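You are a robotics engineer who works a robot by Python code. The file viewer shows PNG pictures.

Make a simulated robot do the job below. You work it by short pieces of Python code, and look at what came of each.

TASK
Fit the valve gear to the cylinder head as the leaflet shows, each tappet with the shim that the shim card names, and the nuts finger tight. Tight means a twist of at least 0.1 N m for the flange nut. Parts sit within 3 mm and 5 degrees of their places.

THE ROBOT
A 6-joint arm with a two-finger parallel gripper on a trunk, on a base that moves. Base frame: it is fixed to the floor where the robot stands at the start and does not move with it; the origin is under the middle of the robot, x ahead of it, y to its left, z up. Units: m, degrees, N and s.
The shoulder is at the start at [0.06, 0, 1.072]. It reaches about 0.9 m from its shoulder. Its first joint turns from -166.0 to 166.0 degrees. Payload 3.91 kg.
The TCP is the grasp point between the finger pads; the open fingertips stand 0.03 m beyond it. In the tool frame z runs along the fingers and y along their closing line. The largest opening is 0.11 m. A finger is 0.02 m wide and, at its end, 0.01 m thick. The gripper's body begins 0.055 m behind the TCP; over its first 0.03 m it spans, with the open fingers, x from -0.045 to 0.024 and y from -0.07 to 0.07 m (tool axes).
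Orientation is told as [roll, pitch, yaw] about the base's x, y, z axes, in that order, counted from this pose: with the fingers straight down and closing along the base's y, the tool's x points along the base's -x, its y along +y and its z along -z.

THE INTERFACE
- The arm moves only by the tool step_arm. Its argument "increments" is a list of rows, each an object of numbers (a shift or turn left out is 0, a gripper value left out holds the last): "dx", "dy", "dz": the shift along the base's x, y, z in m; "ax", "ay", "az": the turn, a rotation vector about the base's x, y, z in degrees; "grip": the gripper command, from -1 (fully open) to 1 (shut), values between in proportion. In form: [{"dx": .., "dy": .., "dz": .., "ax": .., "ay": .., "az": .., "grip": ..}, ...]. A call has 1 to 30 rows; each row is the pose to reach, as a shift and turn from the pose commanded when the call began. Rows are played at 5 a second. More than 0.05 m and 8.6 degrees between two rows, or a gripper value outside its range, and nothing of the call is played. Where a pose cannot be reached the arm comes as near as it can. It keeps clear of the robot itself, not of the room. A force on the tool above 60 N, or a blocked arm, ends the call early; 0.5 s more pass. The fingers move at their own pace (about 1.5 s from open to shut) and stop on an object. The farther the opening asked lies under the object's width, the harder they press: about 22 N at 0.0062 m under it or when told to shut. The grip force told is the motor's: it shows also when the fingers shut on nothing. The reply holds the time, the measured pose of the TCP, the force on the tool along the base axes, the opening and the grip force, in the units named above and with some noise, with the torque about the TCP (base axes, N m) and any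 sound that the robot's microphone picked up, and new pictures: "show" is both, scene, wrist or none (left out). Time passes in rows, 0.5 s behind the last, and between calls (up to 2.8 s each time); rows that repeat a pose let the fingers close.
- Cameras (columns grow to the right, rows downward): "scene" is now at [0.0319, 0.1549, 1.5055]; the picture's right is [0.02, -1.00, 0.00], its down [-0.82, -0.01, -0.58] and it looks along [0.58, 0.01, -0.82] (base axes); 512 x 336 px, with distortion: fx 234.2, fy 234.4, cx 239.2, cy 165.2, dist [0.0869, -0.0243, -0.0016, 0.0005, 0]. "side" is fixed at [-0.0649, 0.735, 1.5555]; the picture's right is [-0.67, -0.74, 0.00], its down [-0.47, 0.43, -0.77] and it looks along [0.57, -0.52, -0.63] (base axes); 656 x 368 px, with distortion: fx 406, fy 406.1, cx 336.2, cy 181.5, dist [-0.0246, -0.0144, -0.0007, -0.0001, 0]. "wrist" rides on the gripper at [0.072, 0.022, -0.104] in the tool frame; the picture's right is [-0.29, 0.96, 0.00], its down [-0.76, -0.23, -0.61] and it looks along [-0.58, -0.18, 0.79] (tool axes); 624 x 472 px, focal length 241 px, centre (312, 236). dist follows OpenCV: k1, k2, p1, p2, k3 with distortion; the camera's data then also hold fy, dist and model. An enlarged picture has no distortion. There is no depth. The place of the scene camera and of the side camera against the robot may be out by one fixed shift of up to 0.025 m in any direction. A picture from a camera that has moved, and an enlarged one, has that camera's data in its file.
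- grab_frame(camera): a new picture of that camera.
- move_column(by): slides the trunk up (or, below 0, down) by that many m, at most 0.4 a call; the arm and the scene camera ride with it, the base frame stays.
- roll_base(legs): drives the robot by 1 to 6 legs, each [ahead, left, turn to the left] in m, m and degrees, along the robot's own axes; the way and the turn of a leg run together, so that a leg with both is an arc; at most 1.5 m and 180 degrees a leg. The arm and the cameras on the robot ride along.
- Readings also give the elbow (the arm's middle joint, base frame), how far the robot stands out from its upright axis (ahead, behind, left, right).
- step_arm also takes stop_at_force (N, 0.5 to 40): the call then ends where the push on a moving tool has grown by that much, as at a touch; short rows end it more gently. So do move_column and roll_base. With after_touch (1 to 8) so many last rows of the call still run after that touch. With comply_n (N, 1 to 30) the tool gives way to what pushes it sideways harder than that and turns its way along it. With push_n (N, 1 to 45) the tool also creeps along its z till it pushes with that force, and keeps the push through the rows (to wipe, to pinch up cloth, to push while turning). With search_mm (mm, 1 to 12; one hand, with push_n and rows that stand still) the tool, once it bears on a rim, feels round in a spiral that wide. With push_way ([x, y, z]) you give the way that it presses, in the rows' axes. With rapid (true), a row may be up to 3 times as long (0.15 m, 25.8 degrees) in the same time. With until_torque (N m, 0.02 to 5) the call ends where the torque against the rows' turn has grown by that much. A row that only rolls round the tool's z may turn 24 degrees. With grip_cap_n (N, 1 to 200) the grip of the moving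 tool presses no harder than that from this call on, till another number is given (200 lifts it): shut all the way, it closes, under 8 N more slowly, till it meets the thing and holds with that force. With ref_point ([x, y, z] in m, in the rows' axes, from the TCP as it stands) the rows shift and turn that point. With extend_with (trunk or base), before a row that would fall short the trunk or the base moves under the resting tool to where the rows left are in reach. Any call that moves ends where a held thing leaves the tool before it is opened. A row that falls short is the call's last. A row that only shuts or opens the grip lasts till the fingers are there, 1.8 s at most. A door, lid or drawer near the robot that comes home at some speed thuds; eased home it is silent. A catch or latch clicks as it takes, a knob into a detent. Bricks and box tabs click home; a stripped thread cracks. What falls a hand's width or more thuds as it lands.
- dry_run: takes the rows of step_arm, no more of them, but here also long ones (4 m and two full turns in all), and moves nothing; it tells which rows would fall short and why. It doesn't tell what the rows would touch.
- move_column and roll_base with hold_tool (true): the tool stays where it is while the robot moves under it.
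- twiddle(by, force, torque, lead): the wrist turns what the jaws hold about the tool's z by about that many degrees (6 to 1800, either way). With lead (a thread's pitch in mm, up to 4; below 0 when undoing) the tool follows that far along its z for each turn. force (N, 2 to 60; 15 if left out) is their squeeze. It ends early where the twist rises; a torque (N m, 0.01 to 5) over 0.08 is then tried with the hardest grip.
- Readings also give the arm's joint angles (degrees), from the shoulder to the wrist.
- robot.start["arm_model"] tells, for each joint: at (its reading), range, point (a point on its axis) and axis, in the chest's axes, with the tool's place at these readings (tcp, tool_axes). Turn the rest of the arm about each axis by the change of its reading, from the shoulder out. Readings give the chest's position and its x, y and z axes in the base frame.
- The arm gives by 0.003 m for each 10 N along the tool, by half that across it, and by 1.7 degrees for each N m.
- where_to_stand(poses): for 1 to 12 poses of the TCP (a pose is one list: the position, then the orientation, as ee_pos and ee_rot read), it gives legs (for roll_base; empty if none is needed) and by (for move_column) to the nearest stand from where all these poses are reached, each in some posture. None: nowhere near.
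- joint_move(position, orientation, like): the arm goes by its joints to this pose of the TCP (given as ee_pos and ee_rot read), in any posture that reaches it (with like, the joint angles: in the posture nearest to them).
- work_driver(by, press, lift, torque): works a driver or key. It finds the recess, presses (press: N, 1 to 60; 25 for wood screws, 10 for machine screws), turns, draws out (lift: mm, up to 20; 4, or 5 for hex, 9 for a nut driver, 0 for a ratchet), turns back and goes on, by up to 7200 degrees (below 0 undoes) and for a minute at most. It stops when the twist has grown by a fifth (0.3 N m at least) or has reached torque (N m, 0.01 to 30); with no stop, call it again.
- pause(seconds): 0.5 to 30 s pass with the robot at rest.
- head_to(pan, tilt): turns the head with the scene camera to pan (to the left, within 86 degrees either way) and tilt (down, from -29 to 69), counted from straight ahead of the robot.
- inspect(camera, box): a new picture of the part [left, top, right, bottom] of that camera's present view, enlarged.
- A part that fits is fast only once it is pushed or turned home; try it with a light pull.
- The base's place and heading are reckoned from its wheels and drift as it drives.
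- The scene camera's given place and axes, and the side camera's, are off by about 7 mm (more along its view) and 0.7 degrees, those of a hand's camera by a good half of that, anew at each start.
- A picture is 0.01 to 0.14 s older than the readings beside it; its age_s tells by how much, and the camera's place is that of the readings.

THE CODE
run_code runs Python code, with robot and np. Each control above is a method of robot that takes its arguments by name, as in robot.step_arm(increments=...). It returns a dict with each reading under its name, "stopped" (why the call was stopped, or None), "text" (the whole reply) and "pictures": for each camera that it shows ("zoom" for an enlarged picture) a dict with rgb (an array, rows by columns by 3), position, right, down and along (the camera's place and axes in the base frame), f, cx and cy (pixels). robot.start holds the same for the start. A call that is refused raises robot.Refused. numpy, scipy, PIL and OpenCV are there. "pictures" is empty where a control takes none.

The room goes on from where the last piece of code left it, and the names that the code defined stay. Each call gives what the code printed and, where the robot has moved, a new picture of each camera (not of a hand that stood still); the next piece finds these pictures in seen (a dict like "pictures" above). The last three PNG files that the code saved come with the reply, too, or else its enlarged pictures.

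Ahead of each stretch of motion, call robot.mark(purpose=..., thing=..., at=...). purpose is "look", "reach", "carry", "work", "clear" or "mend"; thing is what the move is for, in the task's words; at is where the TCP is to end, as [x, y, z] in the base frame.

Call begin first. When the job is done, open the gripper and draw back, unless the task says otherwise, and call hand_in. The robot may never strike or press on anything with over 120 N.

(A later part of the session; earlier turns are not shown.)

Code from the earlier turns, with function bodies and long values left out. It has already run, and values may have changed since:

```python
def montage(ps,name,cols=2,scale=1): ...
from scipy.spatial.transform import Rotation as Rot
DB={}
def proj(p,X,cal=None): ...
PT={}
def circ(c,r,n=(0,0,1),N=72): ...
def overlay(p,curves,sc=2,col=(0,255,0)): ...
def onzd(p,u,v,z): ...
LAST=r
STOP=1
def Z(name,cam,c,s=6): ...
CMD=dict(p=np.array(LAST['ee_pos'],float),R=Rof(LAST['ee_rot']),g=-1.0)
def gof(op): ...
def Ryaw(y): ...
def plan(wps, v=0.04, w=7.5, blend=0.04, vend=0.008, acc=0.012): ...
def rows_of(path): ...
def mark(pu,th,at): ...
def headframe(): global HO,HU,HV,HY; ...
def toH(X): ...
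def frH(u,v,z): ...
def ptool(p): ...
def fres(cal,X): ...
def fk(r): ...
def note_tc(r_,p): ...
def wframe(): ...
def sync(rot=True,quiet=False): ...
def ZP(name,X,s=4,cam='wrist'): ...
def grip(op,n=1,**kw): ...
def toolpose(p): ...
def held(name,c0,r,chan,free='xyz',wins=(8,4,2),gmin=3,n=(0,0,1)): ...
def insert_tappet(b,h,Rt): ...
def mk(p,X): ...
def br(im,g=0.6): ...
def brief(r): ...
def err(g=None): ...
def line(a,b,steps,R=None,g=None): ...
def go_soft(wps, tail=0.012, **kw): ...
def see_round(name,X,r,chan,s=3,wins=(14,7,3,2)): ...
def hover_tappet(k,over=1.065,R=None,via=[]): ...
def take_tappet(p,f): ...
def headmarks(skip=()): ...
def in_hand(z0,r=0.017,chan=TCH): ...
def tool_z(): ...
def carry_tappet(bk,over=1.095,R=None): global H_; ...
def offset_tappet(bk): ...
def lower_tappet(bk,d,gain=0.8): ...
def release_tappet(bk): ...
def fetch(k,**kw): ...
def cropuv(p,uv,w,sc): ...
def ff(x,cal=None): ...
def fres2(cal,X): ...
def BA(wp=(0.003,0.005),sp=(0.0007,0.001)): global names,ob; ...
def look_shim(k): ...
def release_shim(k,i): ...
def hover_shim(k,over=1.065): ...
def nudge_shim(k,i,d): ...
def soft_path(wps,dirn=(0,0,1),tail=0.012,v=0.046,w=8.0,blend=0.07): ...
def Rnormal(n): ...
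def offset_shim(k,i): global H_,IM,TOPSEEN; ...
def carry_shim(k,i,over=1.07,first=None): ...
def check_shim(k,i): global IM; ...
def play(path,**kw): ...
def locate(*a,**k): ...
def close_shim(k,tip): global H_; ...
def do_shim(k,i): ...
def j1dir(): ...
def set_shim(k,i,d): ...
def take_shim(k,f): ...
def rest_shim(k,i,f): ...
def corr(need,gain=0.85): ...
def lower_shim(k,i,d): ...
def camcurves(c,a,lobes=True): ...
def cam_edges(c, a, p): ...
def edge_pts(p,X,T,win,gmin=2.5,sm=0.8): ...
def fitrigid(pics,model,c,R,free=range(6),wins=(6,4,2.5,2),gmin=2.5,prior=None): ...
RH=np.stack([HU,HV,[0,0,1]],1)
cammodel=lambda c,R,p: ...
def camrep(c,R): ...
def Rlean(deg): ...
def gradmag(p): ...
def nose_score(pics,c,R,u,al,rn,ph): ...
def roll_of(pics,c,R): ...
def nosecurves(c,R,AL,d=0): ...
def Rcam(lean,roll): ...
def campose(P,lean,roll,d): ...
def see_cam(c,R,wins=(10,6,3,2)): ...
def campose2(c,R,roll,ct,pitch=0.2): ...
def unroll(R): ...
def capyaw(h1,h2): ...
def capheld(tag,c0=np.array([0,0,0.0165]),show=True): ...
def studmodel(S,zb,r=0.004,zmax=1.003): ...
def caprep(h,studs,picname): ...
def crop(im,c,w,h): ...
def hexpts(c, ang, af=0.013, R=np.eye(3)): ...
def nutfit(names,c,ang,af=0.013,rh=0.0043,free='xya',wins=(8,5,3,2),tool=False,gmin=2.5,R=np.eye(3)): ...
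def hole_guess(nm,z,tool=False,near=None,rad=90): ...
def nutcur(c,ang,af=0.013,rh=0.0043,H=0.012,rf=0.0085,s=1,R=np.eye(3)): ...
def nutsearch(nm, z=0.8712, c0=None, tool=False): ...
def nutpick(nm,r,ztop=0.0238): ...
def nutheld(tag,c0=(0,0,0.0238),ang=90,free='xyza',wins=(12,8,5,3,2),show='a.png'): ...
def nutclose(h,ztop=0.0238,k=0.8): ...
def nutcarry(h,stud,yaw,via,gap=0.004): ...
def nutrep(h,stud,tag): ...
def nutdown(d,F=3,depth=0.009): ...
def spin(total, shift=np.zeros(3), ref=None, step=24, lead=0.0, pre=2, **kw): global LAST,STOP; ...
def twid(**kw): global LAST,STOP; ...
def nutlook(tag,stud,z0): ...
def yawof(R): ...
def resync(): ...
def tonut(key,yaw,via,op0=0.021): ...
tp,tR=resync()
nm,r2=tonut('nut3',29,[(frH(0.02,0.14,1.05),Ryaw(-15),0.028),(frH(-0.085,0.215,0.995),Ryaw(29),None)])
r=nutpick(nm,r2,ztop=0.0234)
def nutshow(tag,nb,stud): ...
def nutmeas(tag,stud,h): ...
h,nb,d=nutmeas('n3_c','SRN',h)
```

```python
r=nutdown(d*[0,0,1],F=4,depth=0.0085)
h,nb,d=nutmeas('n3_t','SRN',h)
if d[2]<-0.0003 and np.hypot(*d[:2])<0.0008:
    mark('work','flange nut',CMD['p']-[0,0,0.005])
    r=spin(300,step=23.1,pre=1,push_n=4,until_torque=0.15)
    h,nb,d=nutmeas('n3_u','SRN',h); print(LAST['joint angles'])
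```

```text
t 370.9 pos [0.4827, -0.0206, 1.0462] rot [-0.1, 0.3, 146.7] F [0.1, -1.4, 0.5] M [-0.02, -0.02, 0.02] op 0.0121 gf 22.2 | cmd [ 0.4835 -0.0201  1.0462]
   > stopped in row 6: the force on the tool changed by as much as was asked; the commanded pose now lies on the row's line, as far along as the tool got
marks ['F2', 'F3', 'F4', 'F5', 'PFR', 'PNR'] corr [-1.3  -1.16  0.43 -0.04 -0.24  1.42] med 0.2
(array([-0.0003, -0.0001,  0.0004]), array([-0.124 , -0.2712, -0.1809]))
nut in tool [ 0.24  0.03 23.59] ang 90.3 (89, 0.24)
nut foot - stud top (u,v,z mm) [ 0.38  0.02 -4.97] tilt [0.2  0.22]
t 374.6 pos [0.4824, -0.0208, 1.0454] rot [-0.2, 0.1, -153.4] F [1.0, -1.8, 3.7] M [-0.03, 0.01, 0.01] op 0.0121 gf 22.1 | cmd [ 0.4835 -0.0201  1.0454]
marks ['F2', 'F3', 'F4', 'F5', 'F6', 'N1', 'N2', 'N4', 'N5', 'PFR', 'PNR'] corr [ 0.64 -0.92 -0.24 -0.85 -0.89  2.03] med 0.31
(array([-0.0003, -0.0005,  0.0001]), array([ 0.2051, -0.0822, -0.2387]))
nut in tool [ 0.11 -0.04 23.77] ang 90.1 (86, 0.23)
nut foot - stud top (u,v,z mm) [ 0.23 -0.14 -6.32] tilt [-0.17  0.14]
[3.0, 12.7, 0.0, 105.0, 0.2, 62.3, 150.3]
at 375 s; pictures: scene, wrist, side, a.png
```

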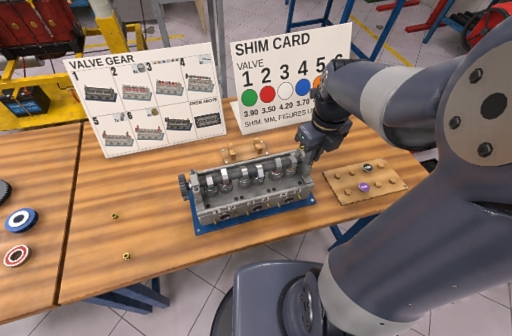

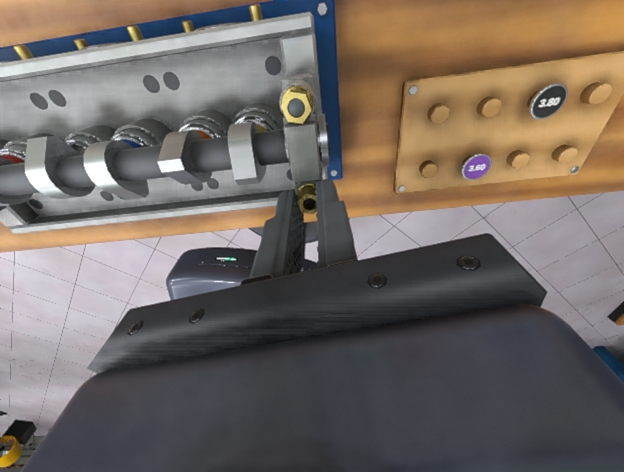

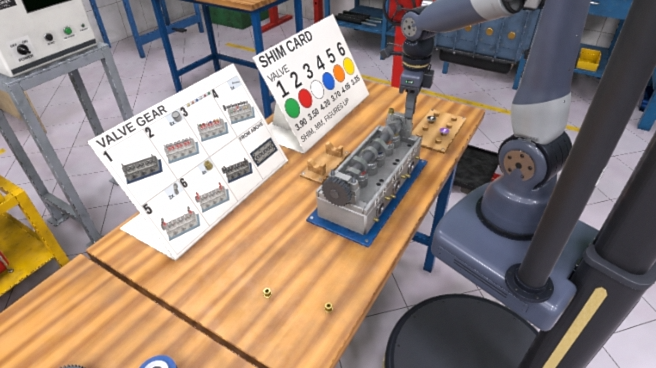

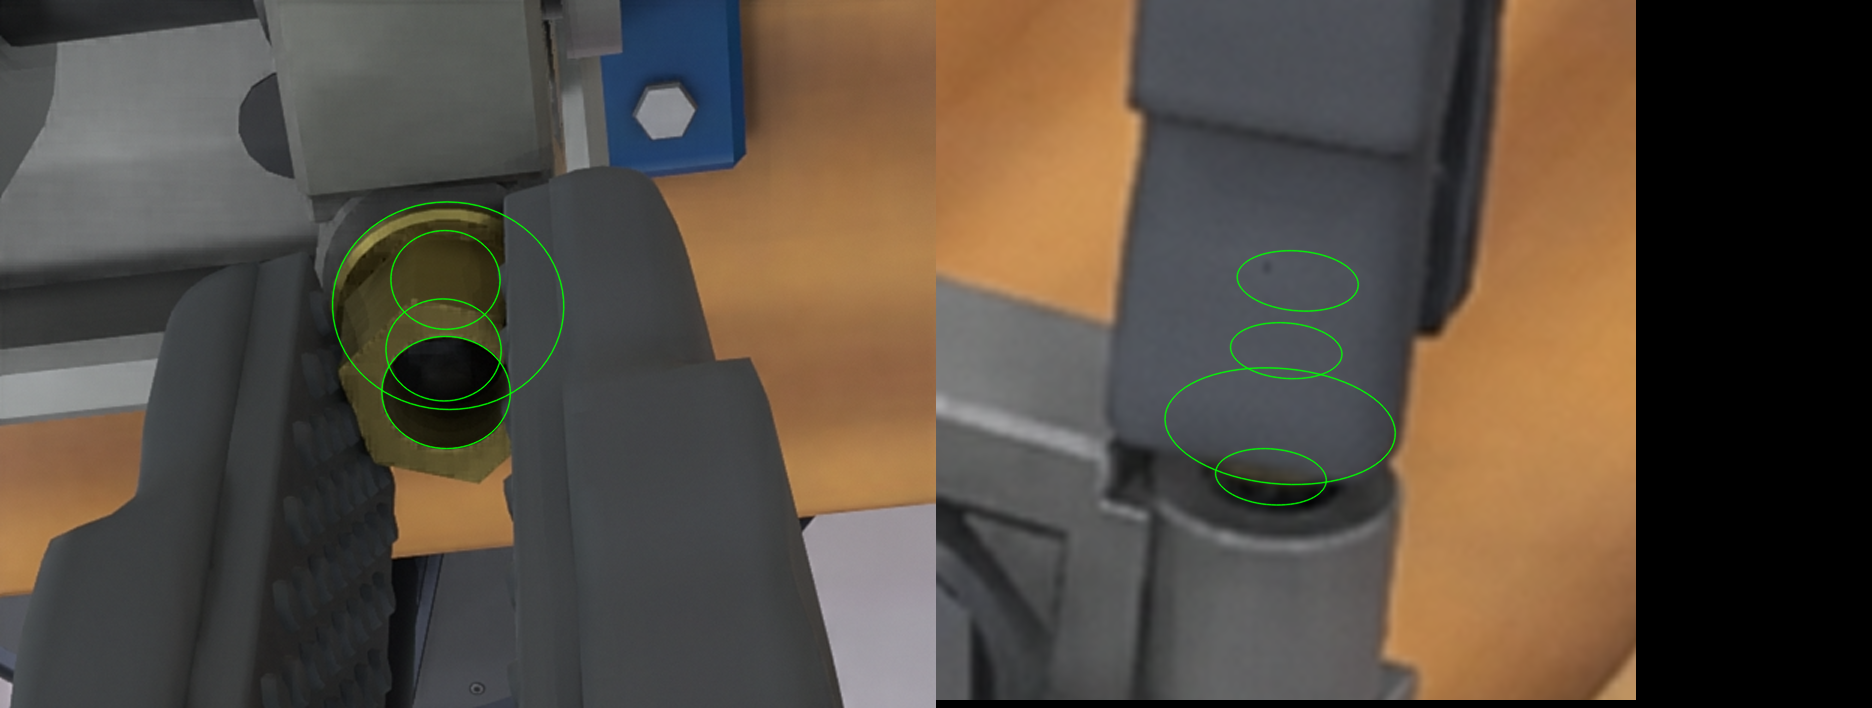

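```python
def rawrows(rows,**kw):
    global LAST,STOP
    r=robot.step_arm(increments=rows,**kw); LAST=r; STOP+=1; return r
def back(total=300,op=0.0185,shift=np.zeros(3)):
    n=int(np.ceil(total/24)); g=gof(op)
    rows=[dict(grip=g)]+[dict(dx=float(shift[0]*s),dy=float(shift[1]*s),dz=float(shift[2]*s),az=float(total*s),grip=g) for s in np.arange(1,n+1)/n]
    try: r=rawrows(rows)
    except robot.Refused as e:
        print('refused:',str(e)[:200]); shift=np.zeros(3); r=rawrows([dict(grip=g)]+[dict(az=float(total*s),grip=g) for s in np.arange(1,n+1)/n])
    CMD['p']=CMD['p']+shift; CMD['R']=Rot.from_rotvec([0,0,np.radians(total)]).as_matrix()@CMD['R']; CMD['g']=g; brief(r); return r
def nutopen(tag,stud,c0=(0,0,0.0235)):
    locate('L%d'%STOP,headmarks()); h=nutheld(tag,c0=c0,ang=90,show=None,wins=(14,9,5,3,2)); tp,tR=toolpose(DB[tag]); c=tp+tR@h[0]
    print('nut top z %.4f'%c[2],'off stud',np.round((c-PT[stud])@RH*1000,2)[:2],'tool z %.4f'%tp[2],'tilt',np.round(np.degrees(RH.T@tR[:,2])[:2],2))
    a=ZP(tag+'d',PT[stud],6,'side')
    montage([overlay(ptool(DB[tag]),nutcur(*h[:4],s=-1),1.5),crop(overlay(a,[],6),(proj(a,PT[stud]-[0,0,0.005])+.5)*6,400,350)],'a.png',2); return h,c
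mark('work','flange nut',CMD['p']-[0,0,0.004])
back(300,shift=np.array([0,0,0.0005]))
h,c=nutopen('n3_o1','SRN')
```

```text
t 378.7 pos [0.4825, -0.02, 1.0447] rot [0.1, 0.1, 147.3] F [0.1, 0.1, -0.2] M [-0.02, 0.01, -0.03] op 0.0182 gf 0.0 | cmd [ 0.4835 -0.0201  1.0459]
marks ['F2', 'F3', 'F4', 'F5', 'PFR', 'PNR'] corr [-0.31 -0.87  0.09 -0.24 -0.26  0.52] med 0.12
nut in tool [ 0.45  0.55 22.13] ang 90.6 (106, 0.24)
nut top z 1.0220 off stud [ 0.41 -0.16] tool z 1.0441 tilt [ 0.09 -0.  ]
at 379 s; pictures: scene, wrist, side, a.png
```

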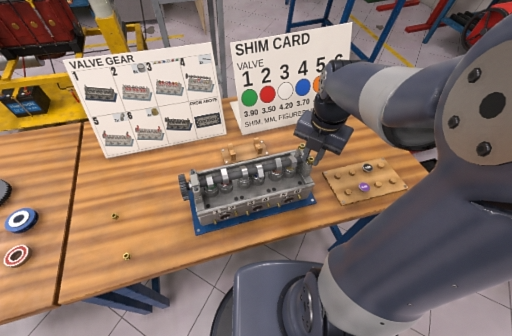

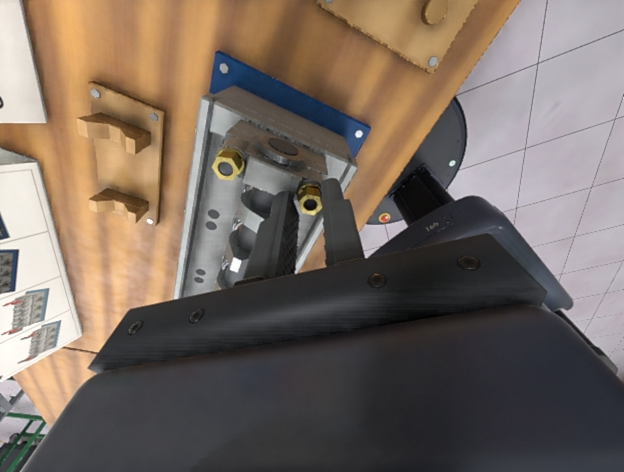

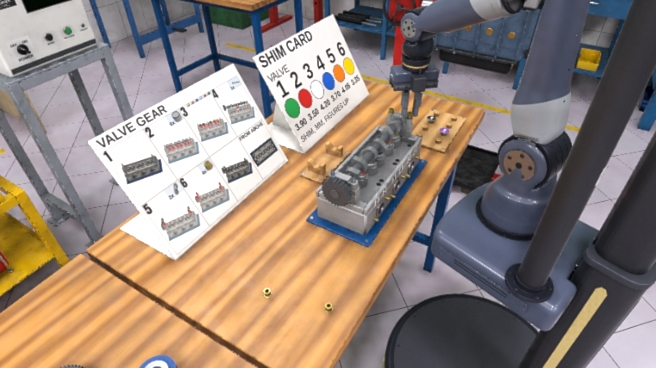

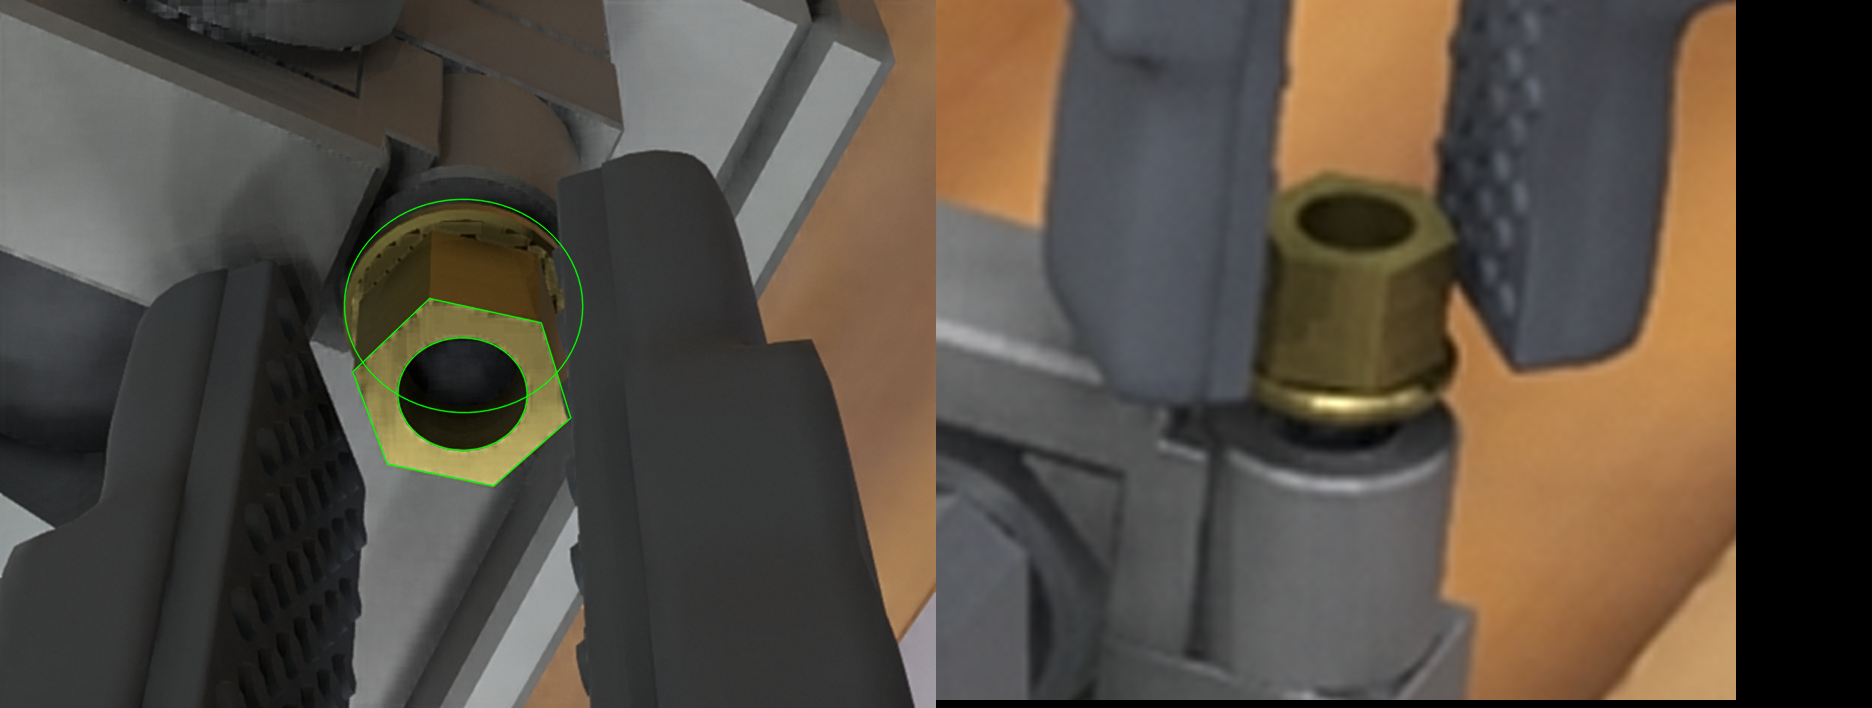

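```python
def fwd(total=300,step=24,tq=0.15,shut=True,lead=0.00125):
    n=int(np.ceil(total/step)); rows=([dict(grip=1.0)] if shut else [])+[dict(dz=float(-lead*a/360),az=float(-a),grip=1.0) for a in np.arange(1,n+1)/n*total]
    r=rawrows(rows,until_torque=tq); tot=total
    if r['stopped']: tot=(yawof(CMD['R'])-r['ee_rot'][2]+10)%360-10
    CMD['p']=CMD['p']-[0,0,lead*tot/360]; CMD['R']=Rot.from_rotvec([0,0,-np.radians(tot)]).as_matrix()@CMD['R']; CMD['g']=1.0
    brief(r); print('   turned',round(tot,1)); return r,tot
def runs(key,stud,h,c,nmax=3,zseat=1.0181,zt=0.0236,i0=2):
    for i in range(nmax):
        left=(c[2]-zseat)/0.00125*360; print('== left about',round(left))
        if left<380: break
        e=CMD['R']@(h[0]-[0,0,zt]); e[:2]*=0.7; e=np.clip(e,-0.0015,0.0015)
        r,tot=fwd(300)
        if r['stopped']: break
        back(300,shift=e)
        h,c2=nutopen('%s_o%d'%(key,i+i0),stud,c0=(0,0,zt)); dz=c[2]-c2[2]; c=c2
        if not 0.0004<dz<0.0018 or np.hypot(*h[0][:2])>0.0015: print('check',dz); break
    return h,c
h,c=runs('n3','SRN',h,c)
```

```text
== left about 1111
t 382.2 pos [0.483, -0.0219, 1.0442] rot [-0.1, -0.1, -153.3] F [-0.2, -1.8, 0.3] M [-0.01, 0.0, -0.03] op 0.0123 gf 22.1 | cmd [ 0.4835 -0.0201  1.0449]
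   turned 300
t 385.5 pos [0.4811, -0.0208, 1.0457] rot [0.0, -0.2, 147.2] F [-0.3, -0.3, 0.0] M [0.0, -0.01, 0.01] op 0.0182 gf 0.0 | cmd [ 0.4835 -0.0206  1.0463]
marks ['F2', 'F3', 'F4', 'F5', 'PFR', 'PNR'] corr [-1.06 -0.48  0.41 -0.32 -0.19  0.72] med 0.19
nut in tool [ 0.58  0.05 24.23] ang 90.3 (108, 0.03)
nut top z 1.0208 off stud [ 0.48 -0.25] tool z 1.0450 tilt [-0.1 -0. ]
== left about 778
t 388.9 pos [0.4823, -0.021, 1.0437] rot [-0.1, 0.0, -153.1] F [-1.3, -1.5, 0.3] M [-0.09, -0.03, 0.02] op 0.0123 gf 22.2 | cmd [ 0.4835 -0.0206  1.0453]
   turned 300
t 392.4 pos [0.4845, -0.0213, 1.0444] rot [-0.1, 0.2, 147.1] F [-0.4, -0.3, -0.6] M [-0.02, 0.0, 0.01] op 0.0181 gf 0.0 | cmd [ 0.4838 -0.0208  1.0447]
marks ['F2', 'F3', 'F4', 'F5', 'PFR', 'PNR'] corr [ 0.46 -0.22  0.49 -0.12 -0.38  0.13] med 0.13
nut in tool [-0.71  0.02 23.51] ang 90.1 (108, 0.23)
nut top z 1.0200 off stud [ 0.46 -0.1 ] tool z 1.0435 tilt [0.04 0.23]
== left about 551
t 395.9 pos [0.4825, -0.0212, 1.0427] rot [-0.4, 0.2, -153.1] F [-0.5, 1.6, 1.2] M [0.05, 0.0, 0.01] op 0.0123 gf 22.2 | cmd [ 0.4838 -0.0208  1.0436]
   turned 300
t 399.2 pos [0.4821, -0.0214, 1.0423] rot [0.0, 0.2, 147.1] F [-0.4, -0.2, -0.3] M [0.02, -0.01, 0.01] op 0.0181 gf 0.1 | cmd [ 0.4834 -0.0205  1.0437]
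marks ['F2', 'F3', 'F4', 'F5', 'PFR', 'PNR'] corr [-1.48 -0.96 -0.16 -1.73 -0.24  1.29] med 0.2
nut in tool [ 0.58 -0.07 23.16] ang 90.0 (108, 0.23)
nut top z 1.0188 off stud [ 0.51 -0.17] tool z 1.0420 tilt [0.02 0.1 ]
at 399 s; pictures: scene, wrist, side, a.png
```

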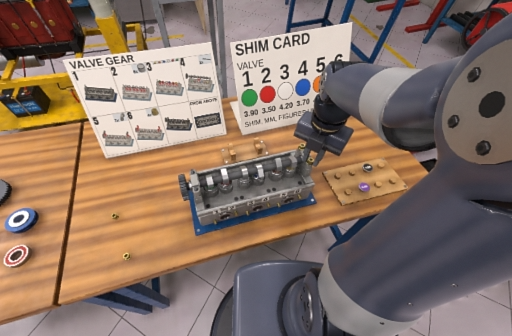

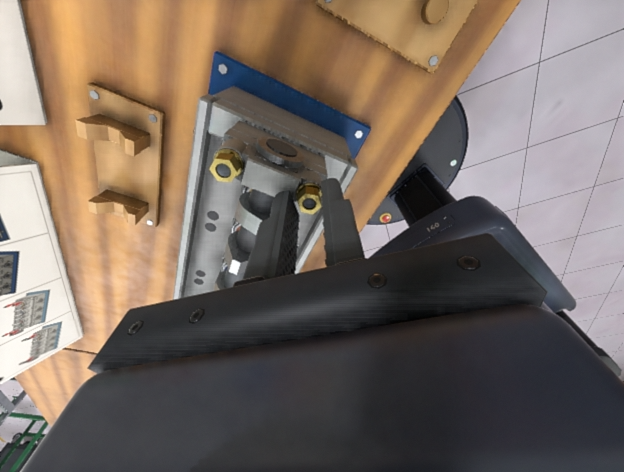

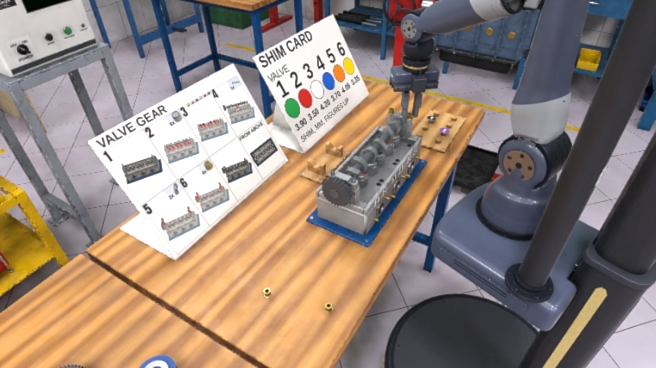

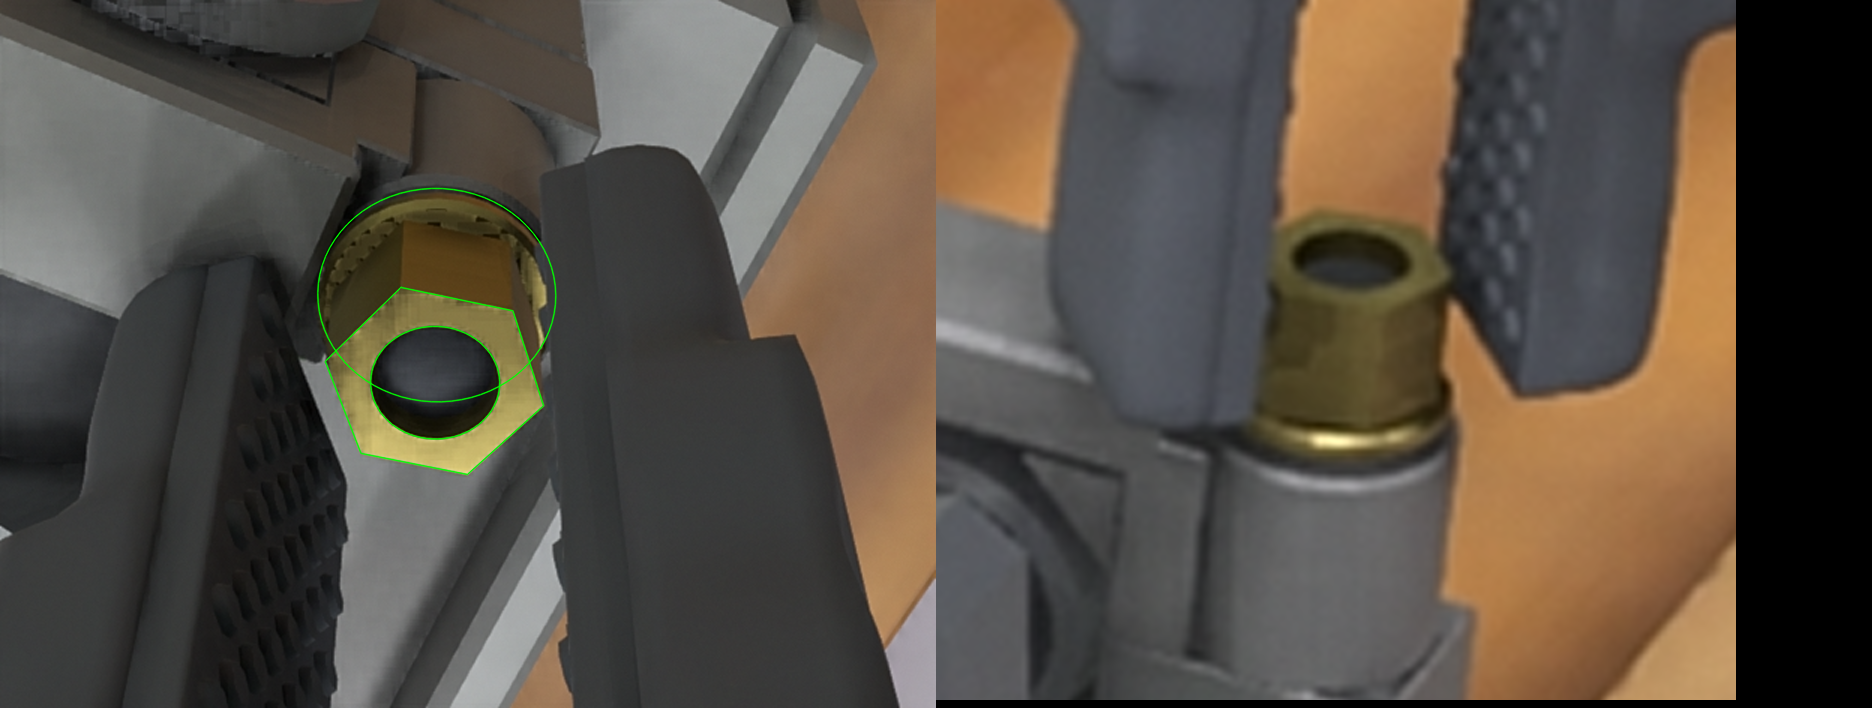

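```python
def last(fast,total=312,tq=0.12,lead=0.00125):
    nf=int(np.ceil(fast/24)); ns=min(29-nf,int(np.ceil((total-fast)/6))); A=list(np.arange(1,nf+1)/max(nf,1)*fast)+list(fast+np.arange(1,ns+1)/ns*(total-fast))
    r=rawrows([dict(grip=1.0)]+[dict(dz=float(-lead*a/360),az=float(-a),grip=1.0) for a in A],until_torque=tq); tot=total
    if r['stopped']: tot=(yawof(CMD['R'])-r['ee_rot'][2]+10)%360-10
    CMD['p']=CMD['p']-[0,0,lead*tot/360]; CMD['R']=Rot.from_rotvec([0,0,-np.radians(tot)]).as_matrix()@CMD['R']; CMD['g']=1.0
    brief(r); print('   turned',round(tot,1)); return r,tot
r,tot=last(120)
h,c=nutopen('n3_e','SRN')
```

```text
t 404.6 pos [0.4825, -0.0214, 1.0421] rot [-0.1, -0.1, -100.5] F [0.6, -1.5, 0.1] M [0.02, 0.0, -0.06] op 0.0124 gf 21.5 | cmd [ 0.4834 -0.0205  1.0429]
   > stopped in row 23: the torque grew by the amount asked; the commanded pose is now the measured one
   turned 247.5
marks ['F6', 'N4', 'N5', 'N6'] corr [ 0.58 -1.58 -0.06 -0.16 -0.13 -0.1 ] med 0.2
nut in tool [-0.02 -0.07 24.1 ] ang 90.3 (88, 0.25)
nut top z 1.0176 off stud [ 0.37 -0.02] tool z 1.0417 tilt [-0.11 -0.19]
at 405 s; pictures: scene, wrist, side, a.png
```

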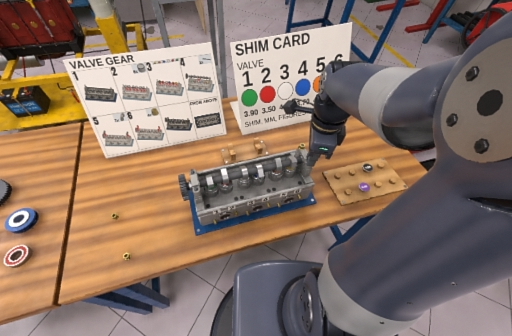

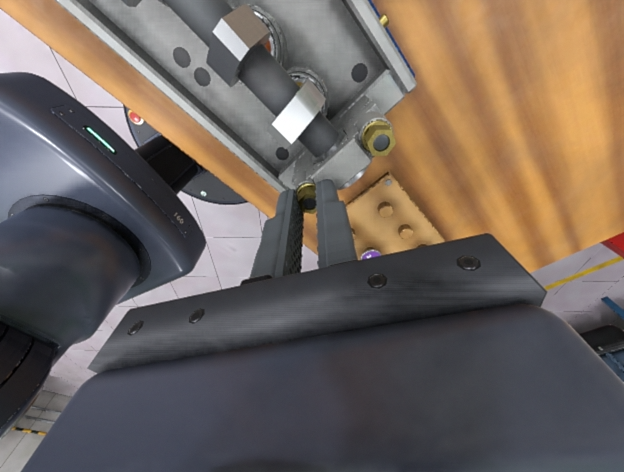

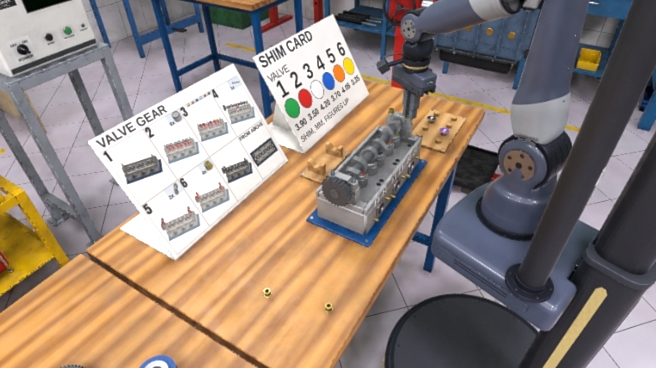

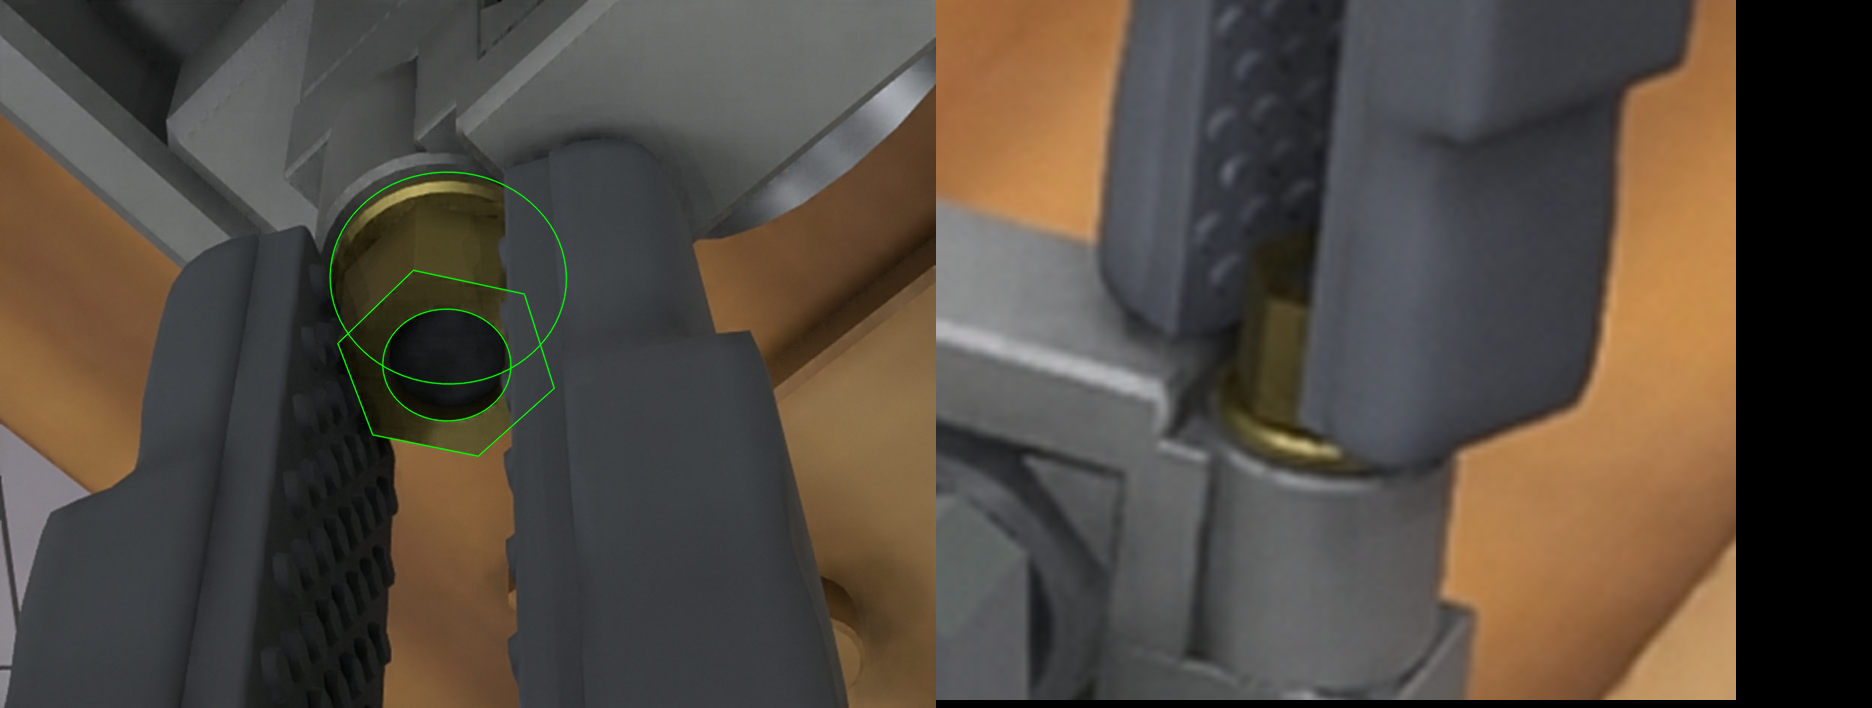

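```python
r=spin(7.5,step=1.5,pre=0)
h,c=nutopen('n3_e2','SRN',c0=h[0])
```

```text
t 405.8 pos [0.4825, -0.0214, 1.042] rot [0.0, 0.1, -107.2] F [2.1, 2.7, -0.1] M [0.03, -0.05, 0.19] op 0.0125 gf 22.3 | cmd [ 0.4834 -0.0205  1.0429]
marks ['F6', 'N4', 'N5', 'N6'] corr [ 0.56 -1.1  -0.11 -0.15 -0.11  0.13] med 0.16
nut in tool [ 0.03 -0.03 23.95] ang 87.1 (85, 0.23)
nut top z 1.0178 off stud [ 0.26 -0.09] tool z 1.0418 tilt [-0.02  0.03]
at 406 s; pictures: scene, wrist, side, a.png
```

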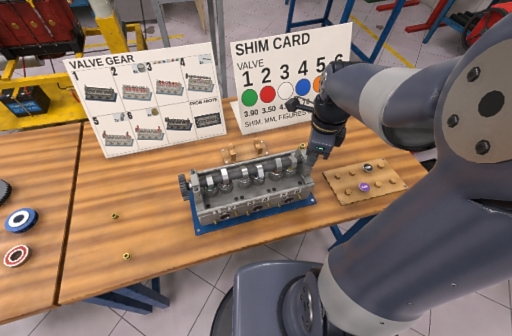

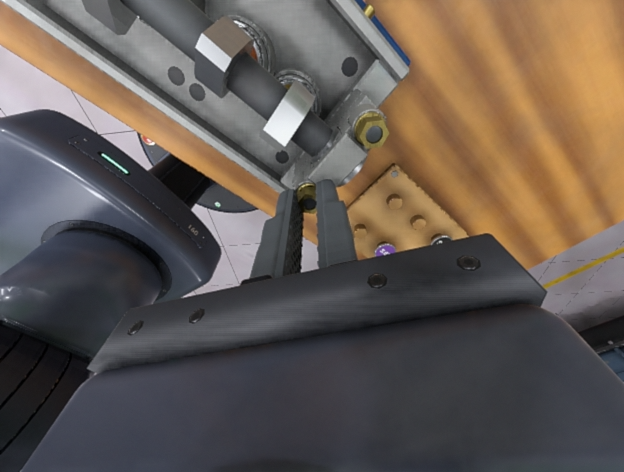

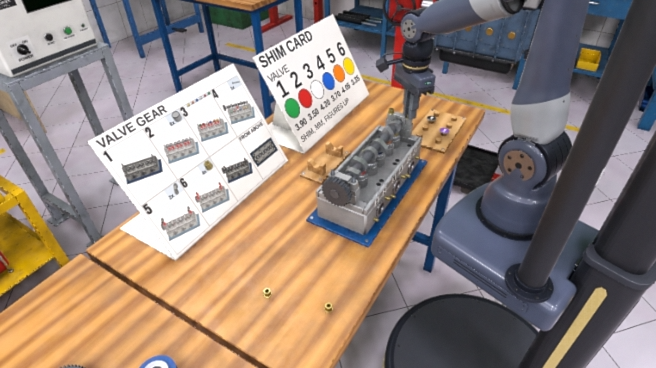

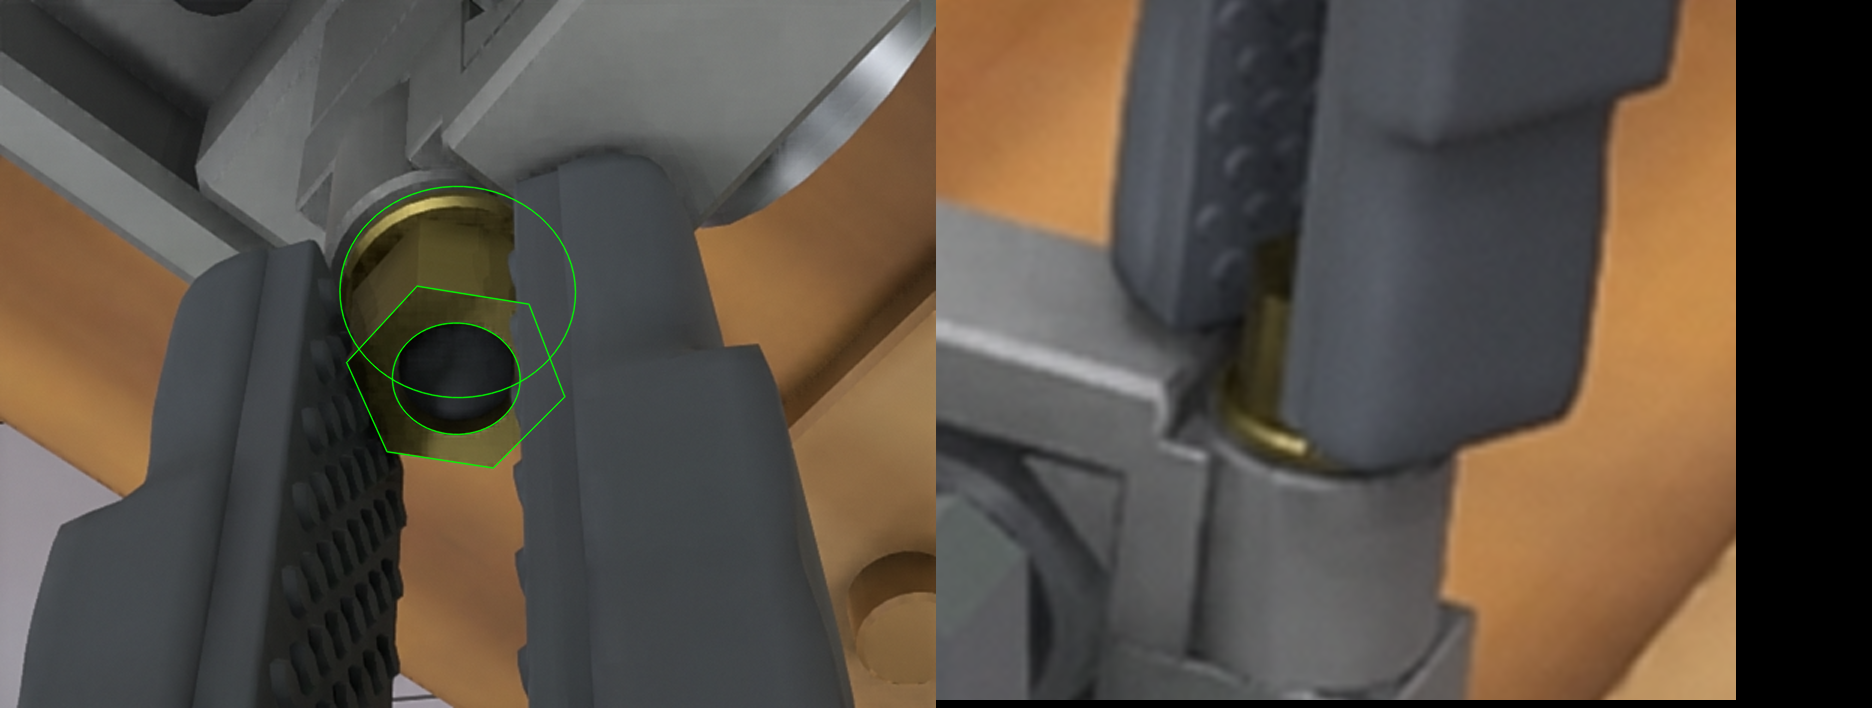

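```python
mark('clear','flange nut',CMD['p']+[0,0,0.035])
grip(0.021)
tp,tR=resync(); CMD['p']=tp; CMD['R']=tR
nm,r2=tonut('nut1',42.7,[(frH(-0.02,-0.012,1.08),Ryaw(-45),0.028),(frH(-0.235,0.012,1.078),Ryaw(20),None),(frH(-0.365,0.032,0.995),Ryaw(42.7),None)])
```

```text
t 406.3 pos [0.4824, -0.0215, 1.042] rot [0.0, 0.1, -107.8] F [0.7, 0.5, 0.6] M [0.0, -0.01, 0.0] op 0.0216 gf 0.0 | cmd [ 0.4834 -0.0205  1.0429]
   > mean force: [0.57, 0.73, -0.52]
marks ['F6', 'N4', 'N5', 'N6'] corr [ 1.14 -1.17  0.65 -0.12 -0.07  0.4 ] med 0.21
resync [-0.1  0.1 -1.2] 0.2
[ 0.152 -0.026  1.02 ] 252 | [ 0.152 -0.026  1.036] 252 | [ 0.144 -0.025  1.047] 255 | [ 0.127 -0.024  1.047] 261 | [ 0.106 -0.022  1.048] 269 | [ 0.084 -0.02   1.048] 277 | [ 0.062 -0.019  1.048] 285 | [ 0.04  -0.017  1.049] 293 | [ 0.018 -0.015  1.049] 301 | [-0.004 -0.013  1.05 ] 309 | [-0.028 -0.011  1.05 ] 317 | [-0.054 -0.008  1.05 ] 325 | [-0.081 -0.005  1.049] 333 | [-0.108 -0.002  1.049] 342 | [-0.134  0.001  1.049] 350 | [-0.161  0.004  1.049] 358 | [-0.188  0.007  1.048] 6 | [-0.214  0.01   1.048] 14 | [-0.244  0.013  1.041] 21 | [-0.28   0.019  1.019] 28 | [-0.316  0.024  0.996] 34 | [-0.347  0.029  0.976] 40 | [-0.373  0.033  0.957] 43 | [-0.391  0.035  0.938] 43 | [-0.397  0.035  0.918] 43 | [-0.397  0.035  0.901] 43 | [-0.397  0.035  0.89 ] 43 | [-0.397  0.035  0.883] 43 | 28 every row is in reach
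t 412.4 pos [0.3827, 0.5237, 0.9122] rot [0.1, 0.0, 42.6] F [-0.6, -0.5, -0.9] M [0.02, 0.03, -0.03] op 0.0286 gf 0.0 | cmd [0.3834 0.5233 0.913 ]
(array([-0.0011,  0.001 ,  0.0009]), array([ 0.0504,  0.0301, -0.0502]))
(array([0.383 , 0.5226, 0.8718]), np.float64(12.585455259677689), np.float64(0.013), np.float64(0.00433), (108, 0.03))
at 412 s; pictures: scene, wrist, side, a.png
```

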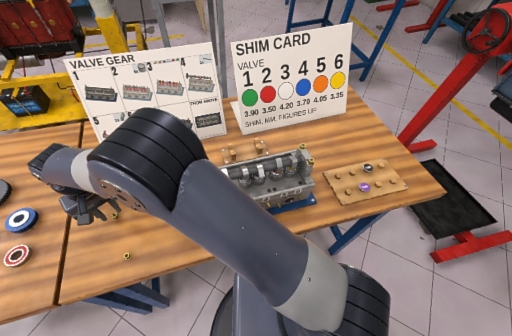

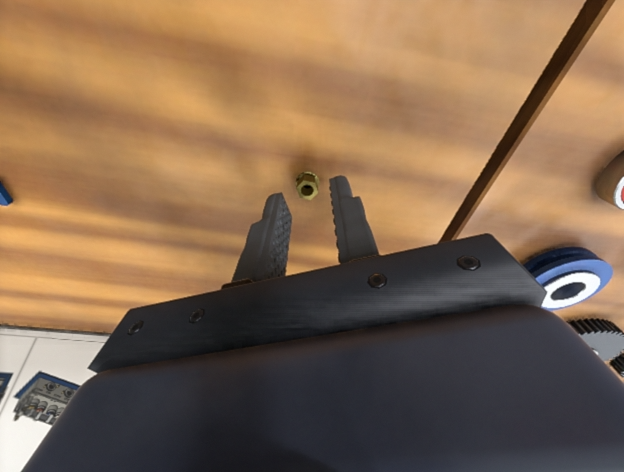

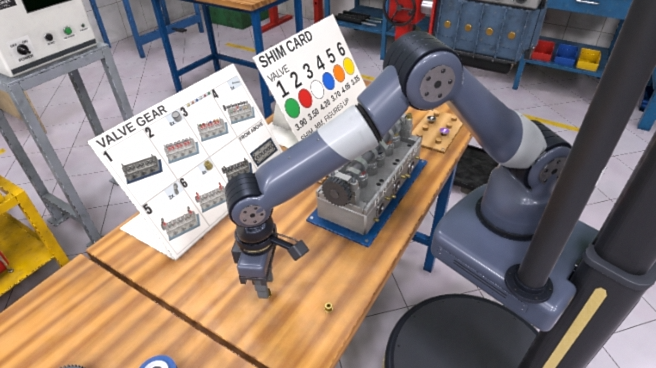

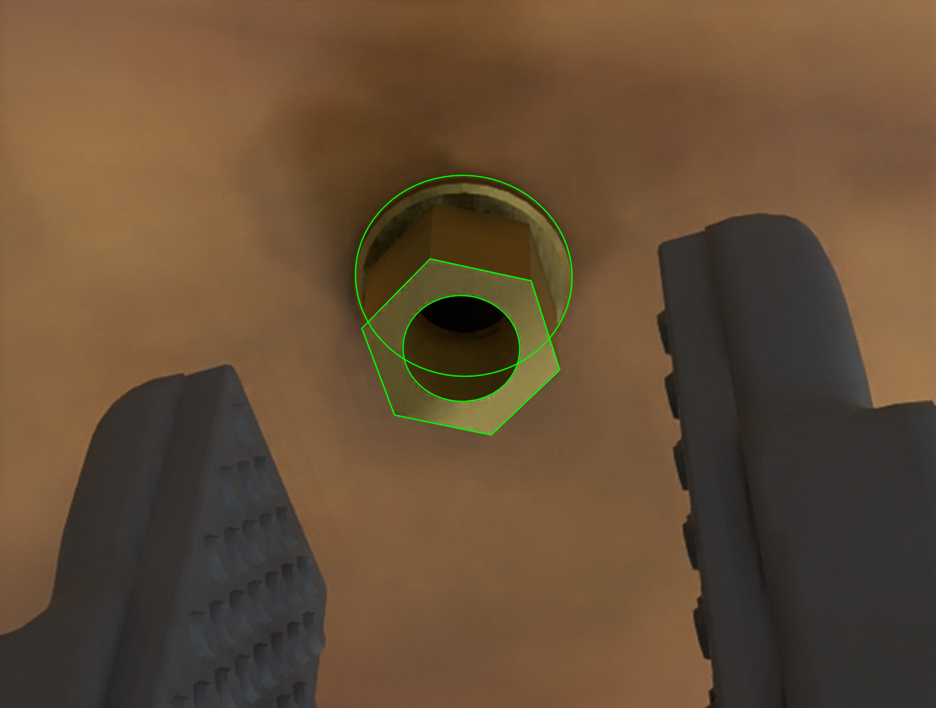

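```python
r=nutpick(nm,r2,ztop=0.0234)
assert not r['stopped']
grip(0.0,1)
h=nutheld('n1_g',show='b.png')
assert abs(h[0][0])<0.001 and 0.0225<h[0][2]<0.025 and abs(h[1]-90)<2 and 0.011<LAST['opening']<0.0135
nutcarry(h,'SLF',194,[(frH(-0.27,0.03,1.075),Ryaw(125),None)],gap=0.003)
h,nb,d=nutmeas('n1_c','SLF',h); print(LAST['joint angles'])
```

```text
nut in tool [ 0.63 -1.7  42.1 ]
flat err -0.06
t 413.7 pos [0.3836, 0.5214, 0.8943] rot [0.1, 0.0, 42.6] F [0.5, -0.9, 0.9] M [0.01, -0.05, -0.01] op 0.0223 gf 0.1 | cmd [0.3841 0.5216 0.8943]
t 414.5 pos [0.3839, 0.5215, 0.8945] rot [0.0, 0.1, 42.6] F [0.1, 0.1, 0.6] M [0.02, -0.03, 0.02] op 0.0122 gf 22.1 | cmd [0.3841 0.5216 0.8943]
   > mean force: [-0.09, -0.12, -0.18]
nut in tool [-0.26  0.01 23.23] ang 89.9 (84, 0.23)
[-0.3954  0.0357  0.8689] 43 | [-0.3953  0.0357  0.8901] 43 | [-0.3912  0.0355  0.9124] 45 | [-0.3795  0.035   0.9257] 53 | [-0.3673  0.0344  0.9385] 61 | [-0.355   0.0338  0.9514] 69 | [-0.3427  0.0333  0.9642] 77 | [-0.3304  0.0327  0.9771] 85 | [-0.3181  0.0321  0.9899] 94 | [-0.3058  0.0316  1.0027] 102 | [-0.2935  0.031   1.0156] 110 | [-0.2811  0.0304  1.0283] 118 | [-0.2683  0.0299  1.0372] 126 | [-0.2548  0.0294  1.0408] 134 | [-0.2409  0.029   1.0418] 142 | [-0.2269  0.0286  1.0427] 150 | [-0.213   0.0282  1.0436] 158 | [-0.1991  0.0277  1.0446] 166 | [-0.1853  0.0273  1.0455] 174 | [-0.1729  0.027   1.0463] 182 | [-0.1627  0.0267  1.047 ] 188 | [-0.1548  0.0264  1.0476] 192 | [-0.1516  0.0264  1.0394] 194 | [-0.1516  0.0264  1.0281] 194 | [-0.1516  0.0264  1.0236] 194 | [-0.1516  0.0264  1.0206] 194 | [-0.1516  0.0264  1.0191] 194 | 27 every row is in reach
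t 420.6 pos [0.4461, 0.2864, 1.0537] rot [0.4, 0.2, -165.9] F [-0.3, 0.2, 0.5] M [0.04, -0.01, 0.01] op 0.0122 gf 21.6 | cmd [0.446  0.2857 1.0543]
marks ['F1', 'F2', 'F3', 'F4', 'F5', 'PFL'] corr [-0.28 -0.52 -0.07 -0.45  0.09 -0.45] med 0.05
(array([-0.0003,  0.0009, -0.0003]), array([-0.1987, -0.3207,  0.1797]))
nut in tool [-0.2   0.01 23.16] ang 89.6 (84, 0.23)
nut foot - stud top (u,v,z mm) [-0.74  0.21  2.77] tilt [0.28 0.25]
[-44.5, 23.2, 0.0, 89.7, -0.4, 66.9, -149.4]
at 421 s; pictures: scene, wrist, side, b.png, a.png
```

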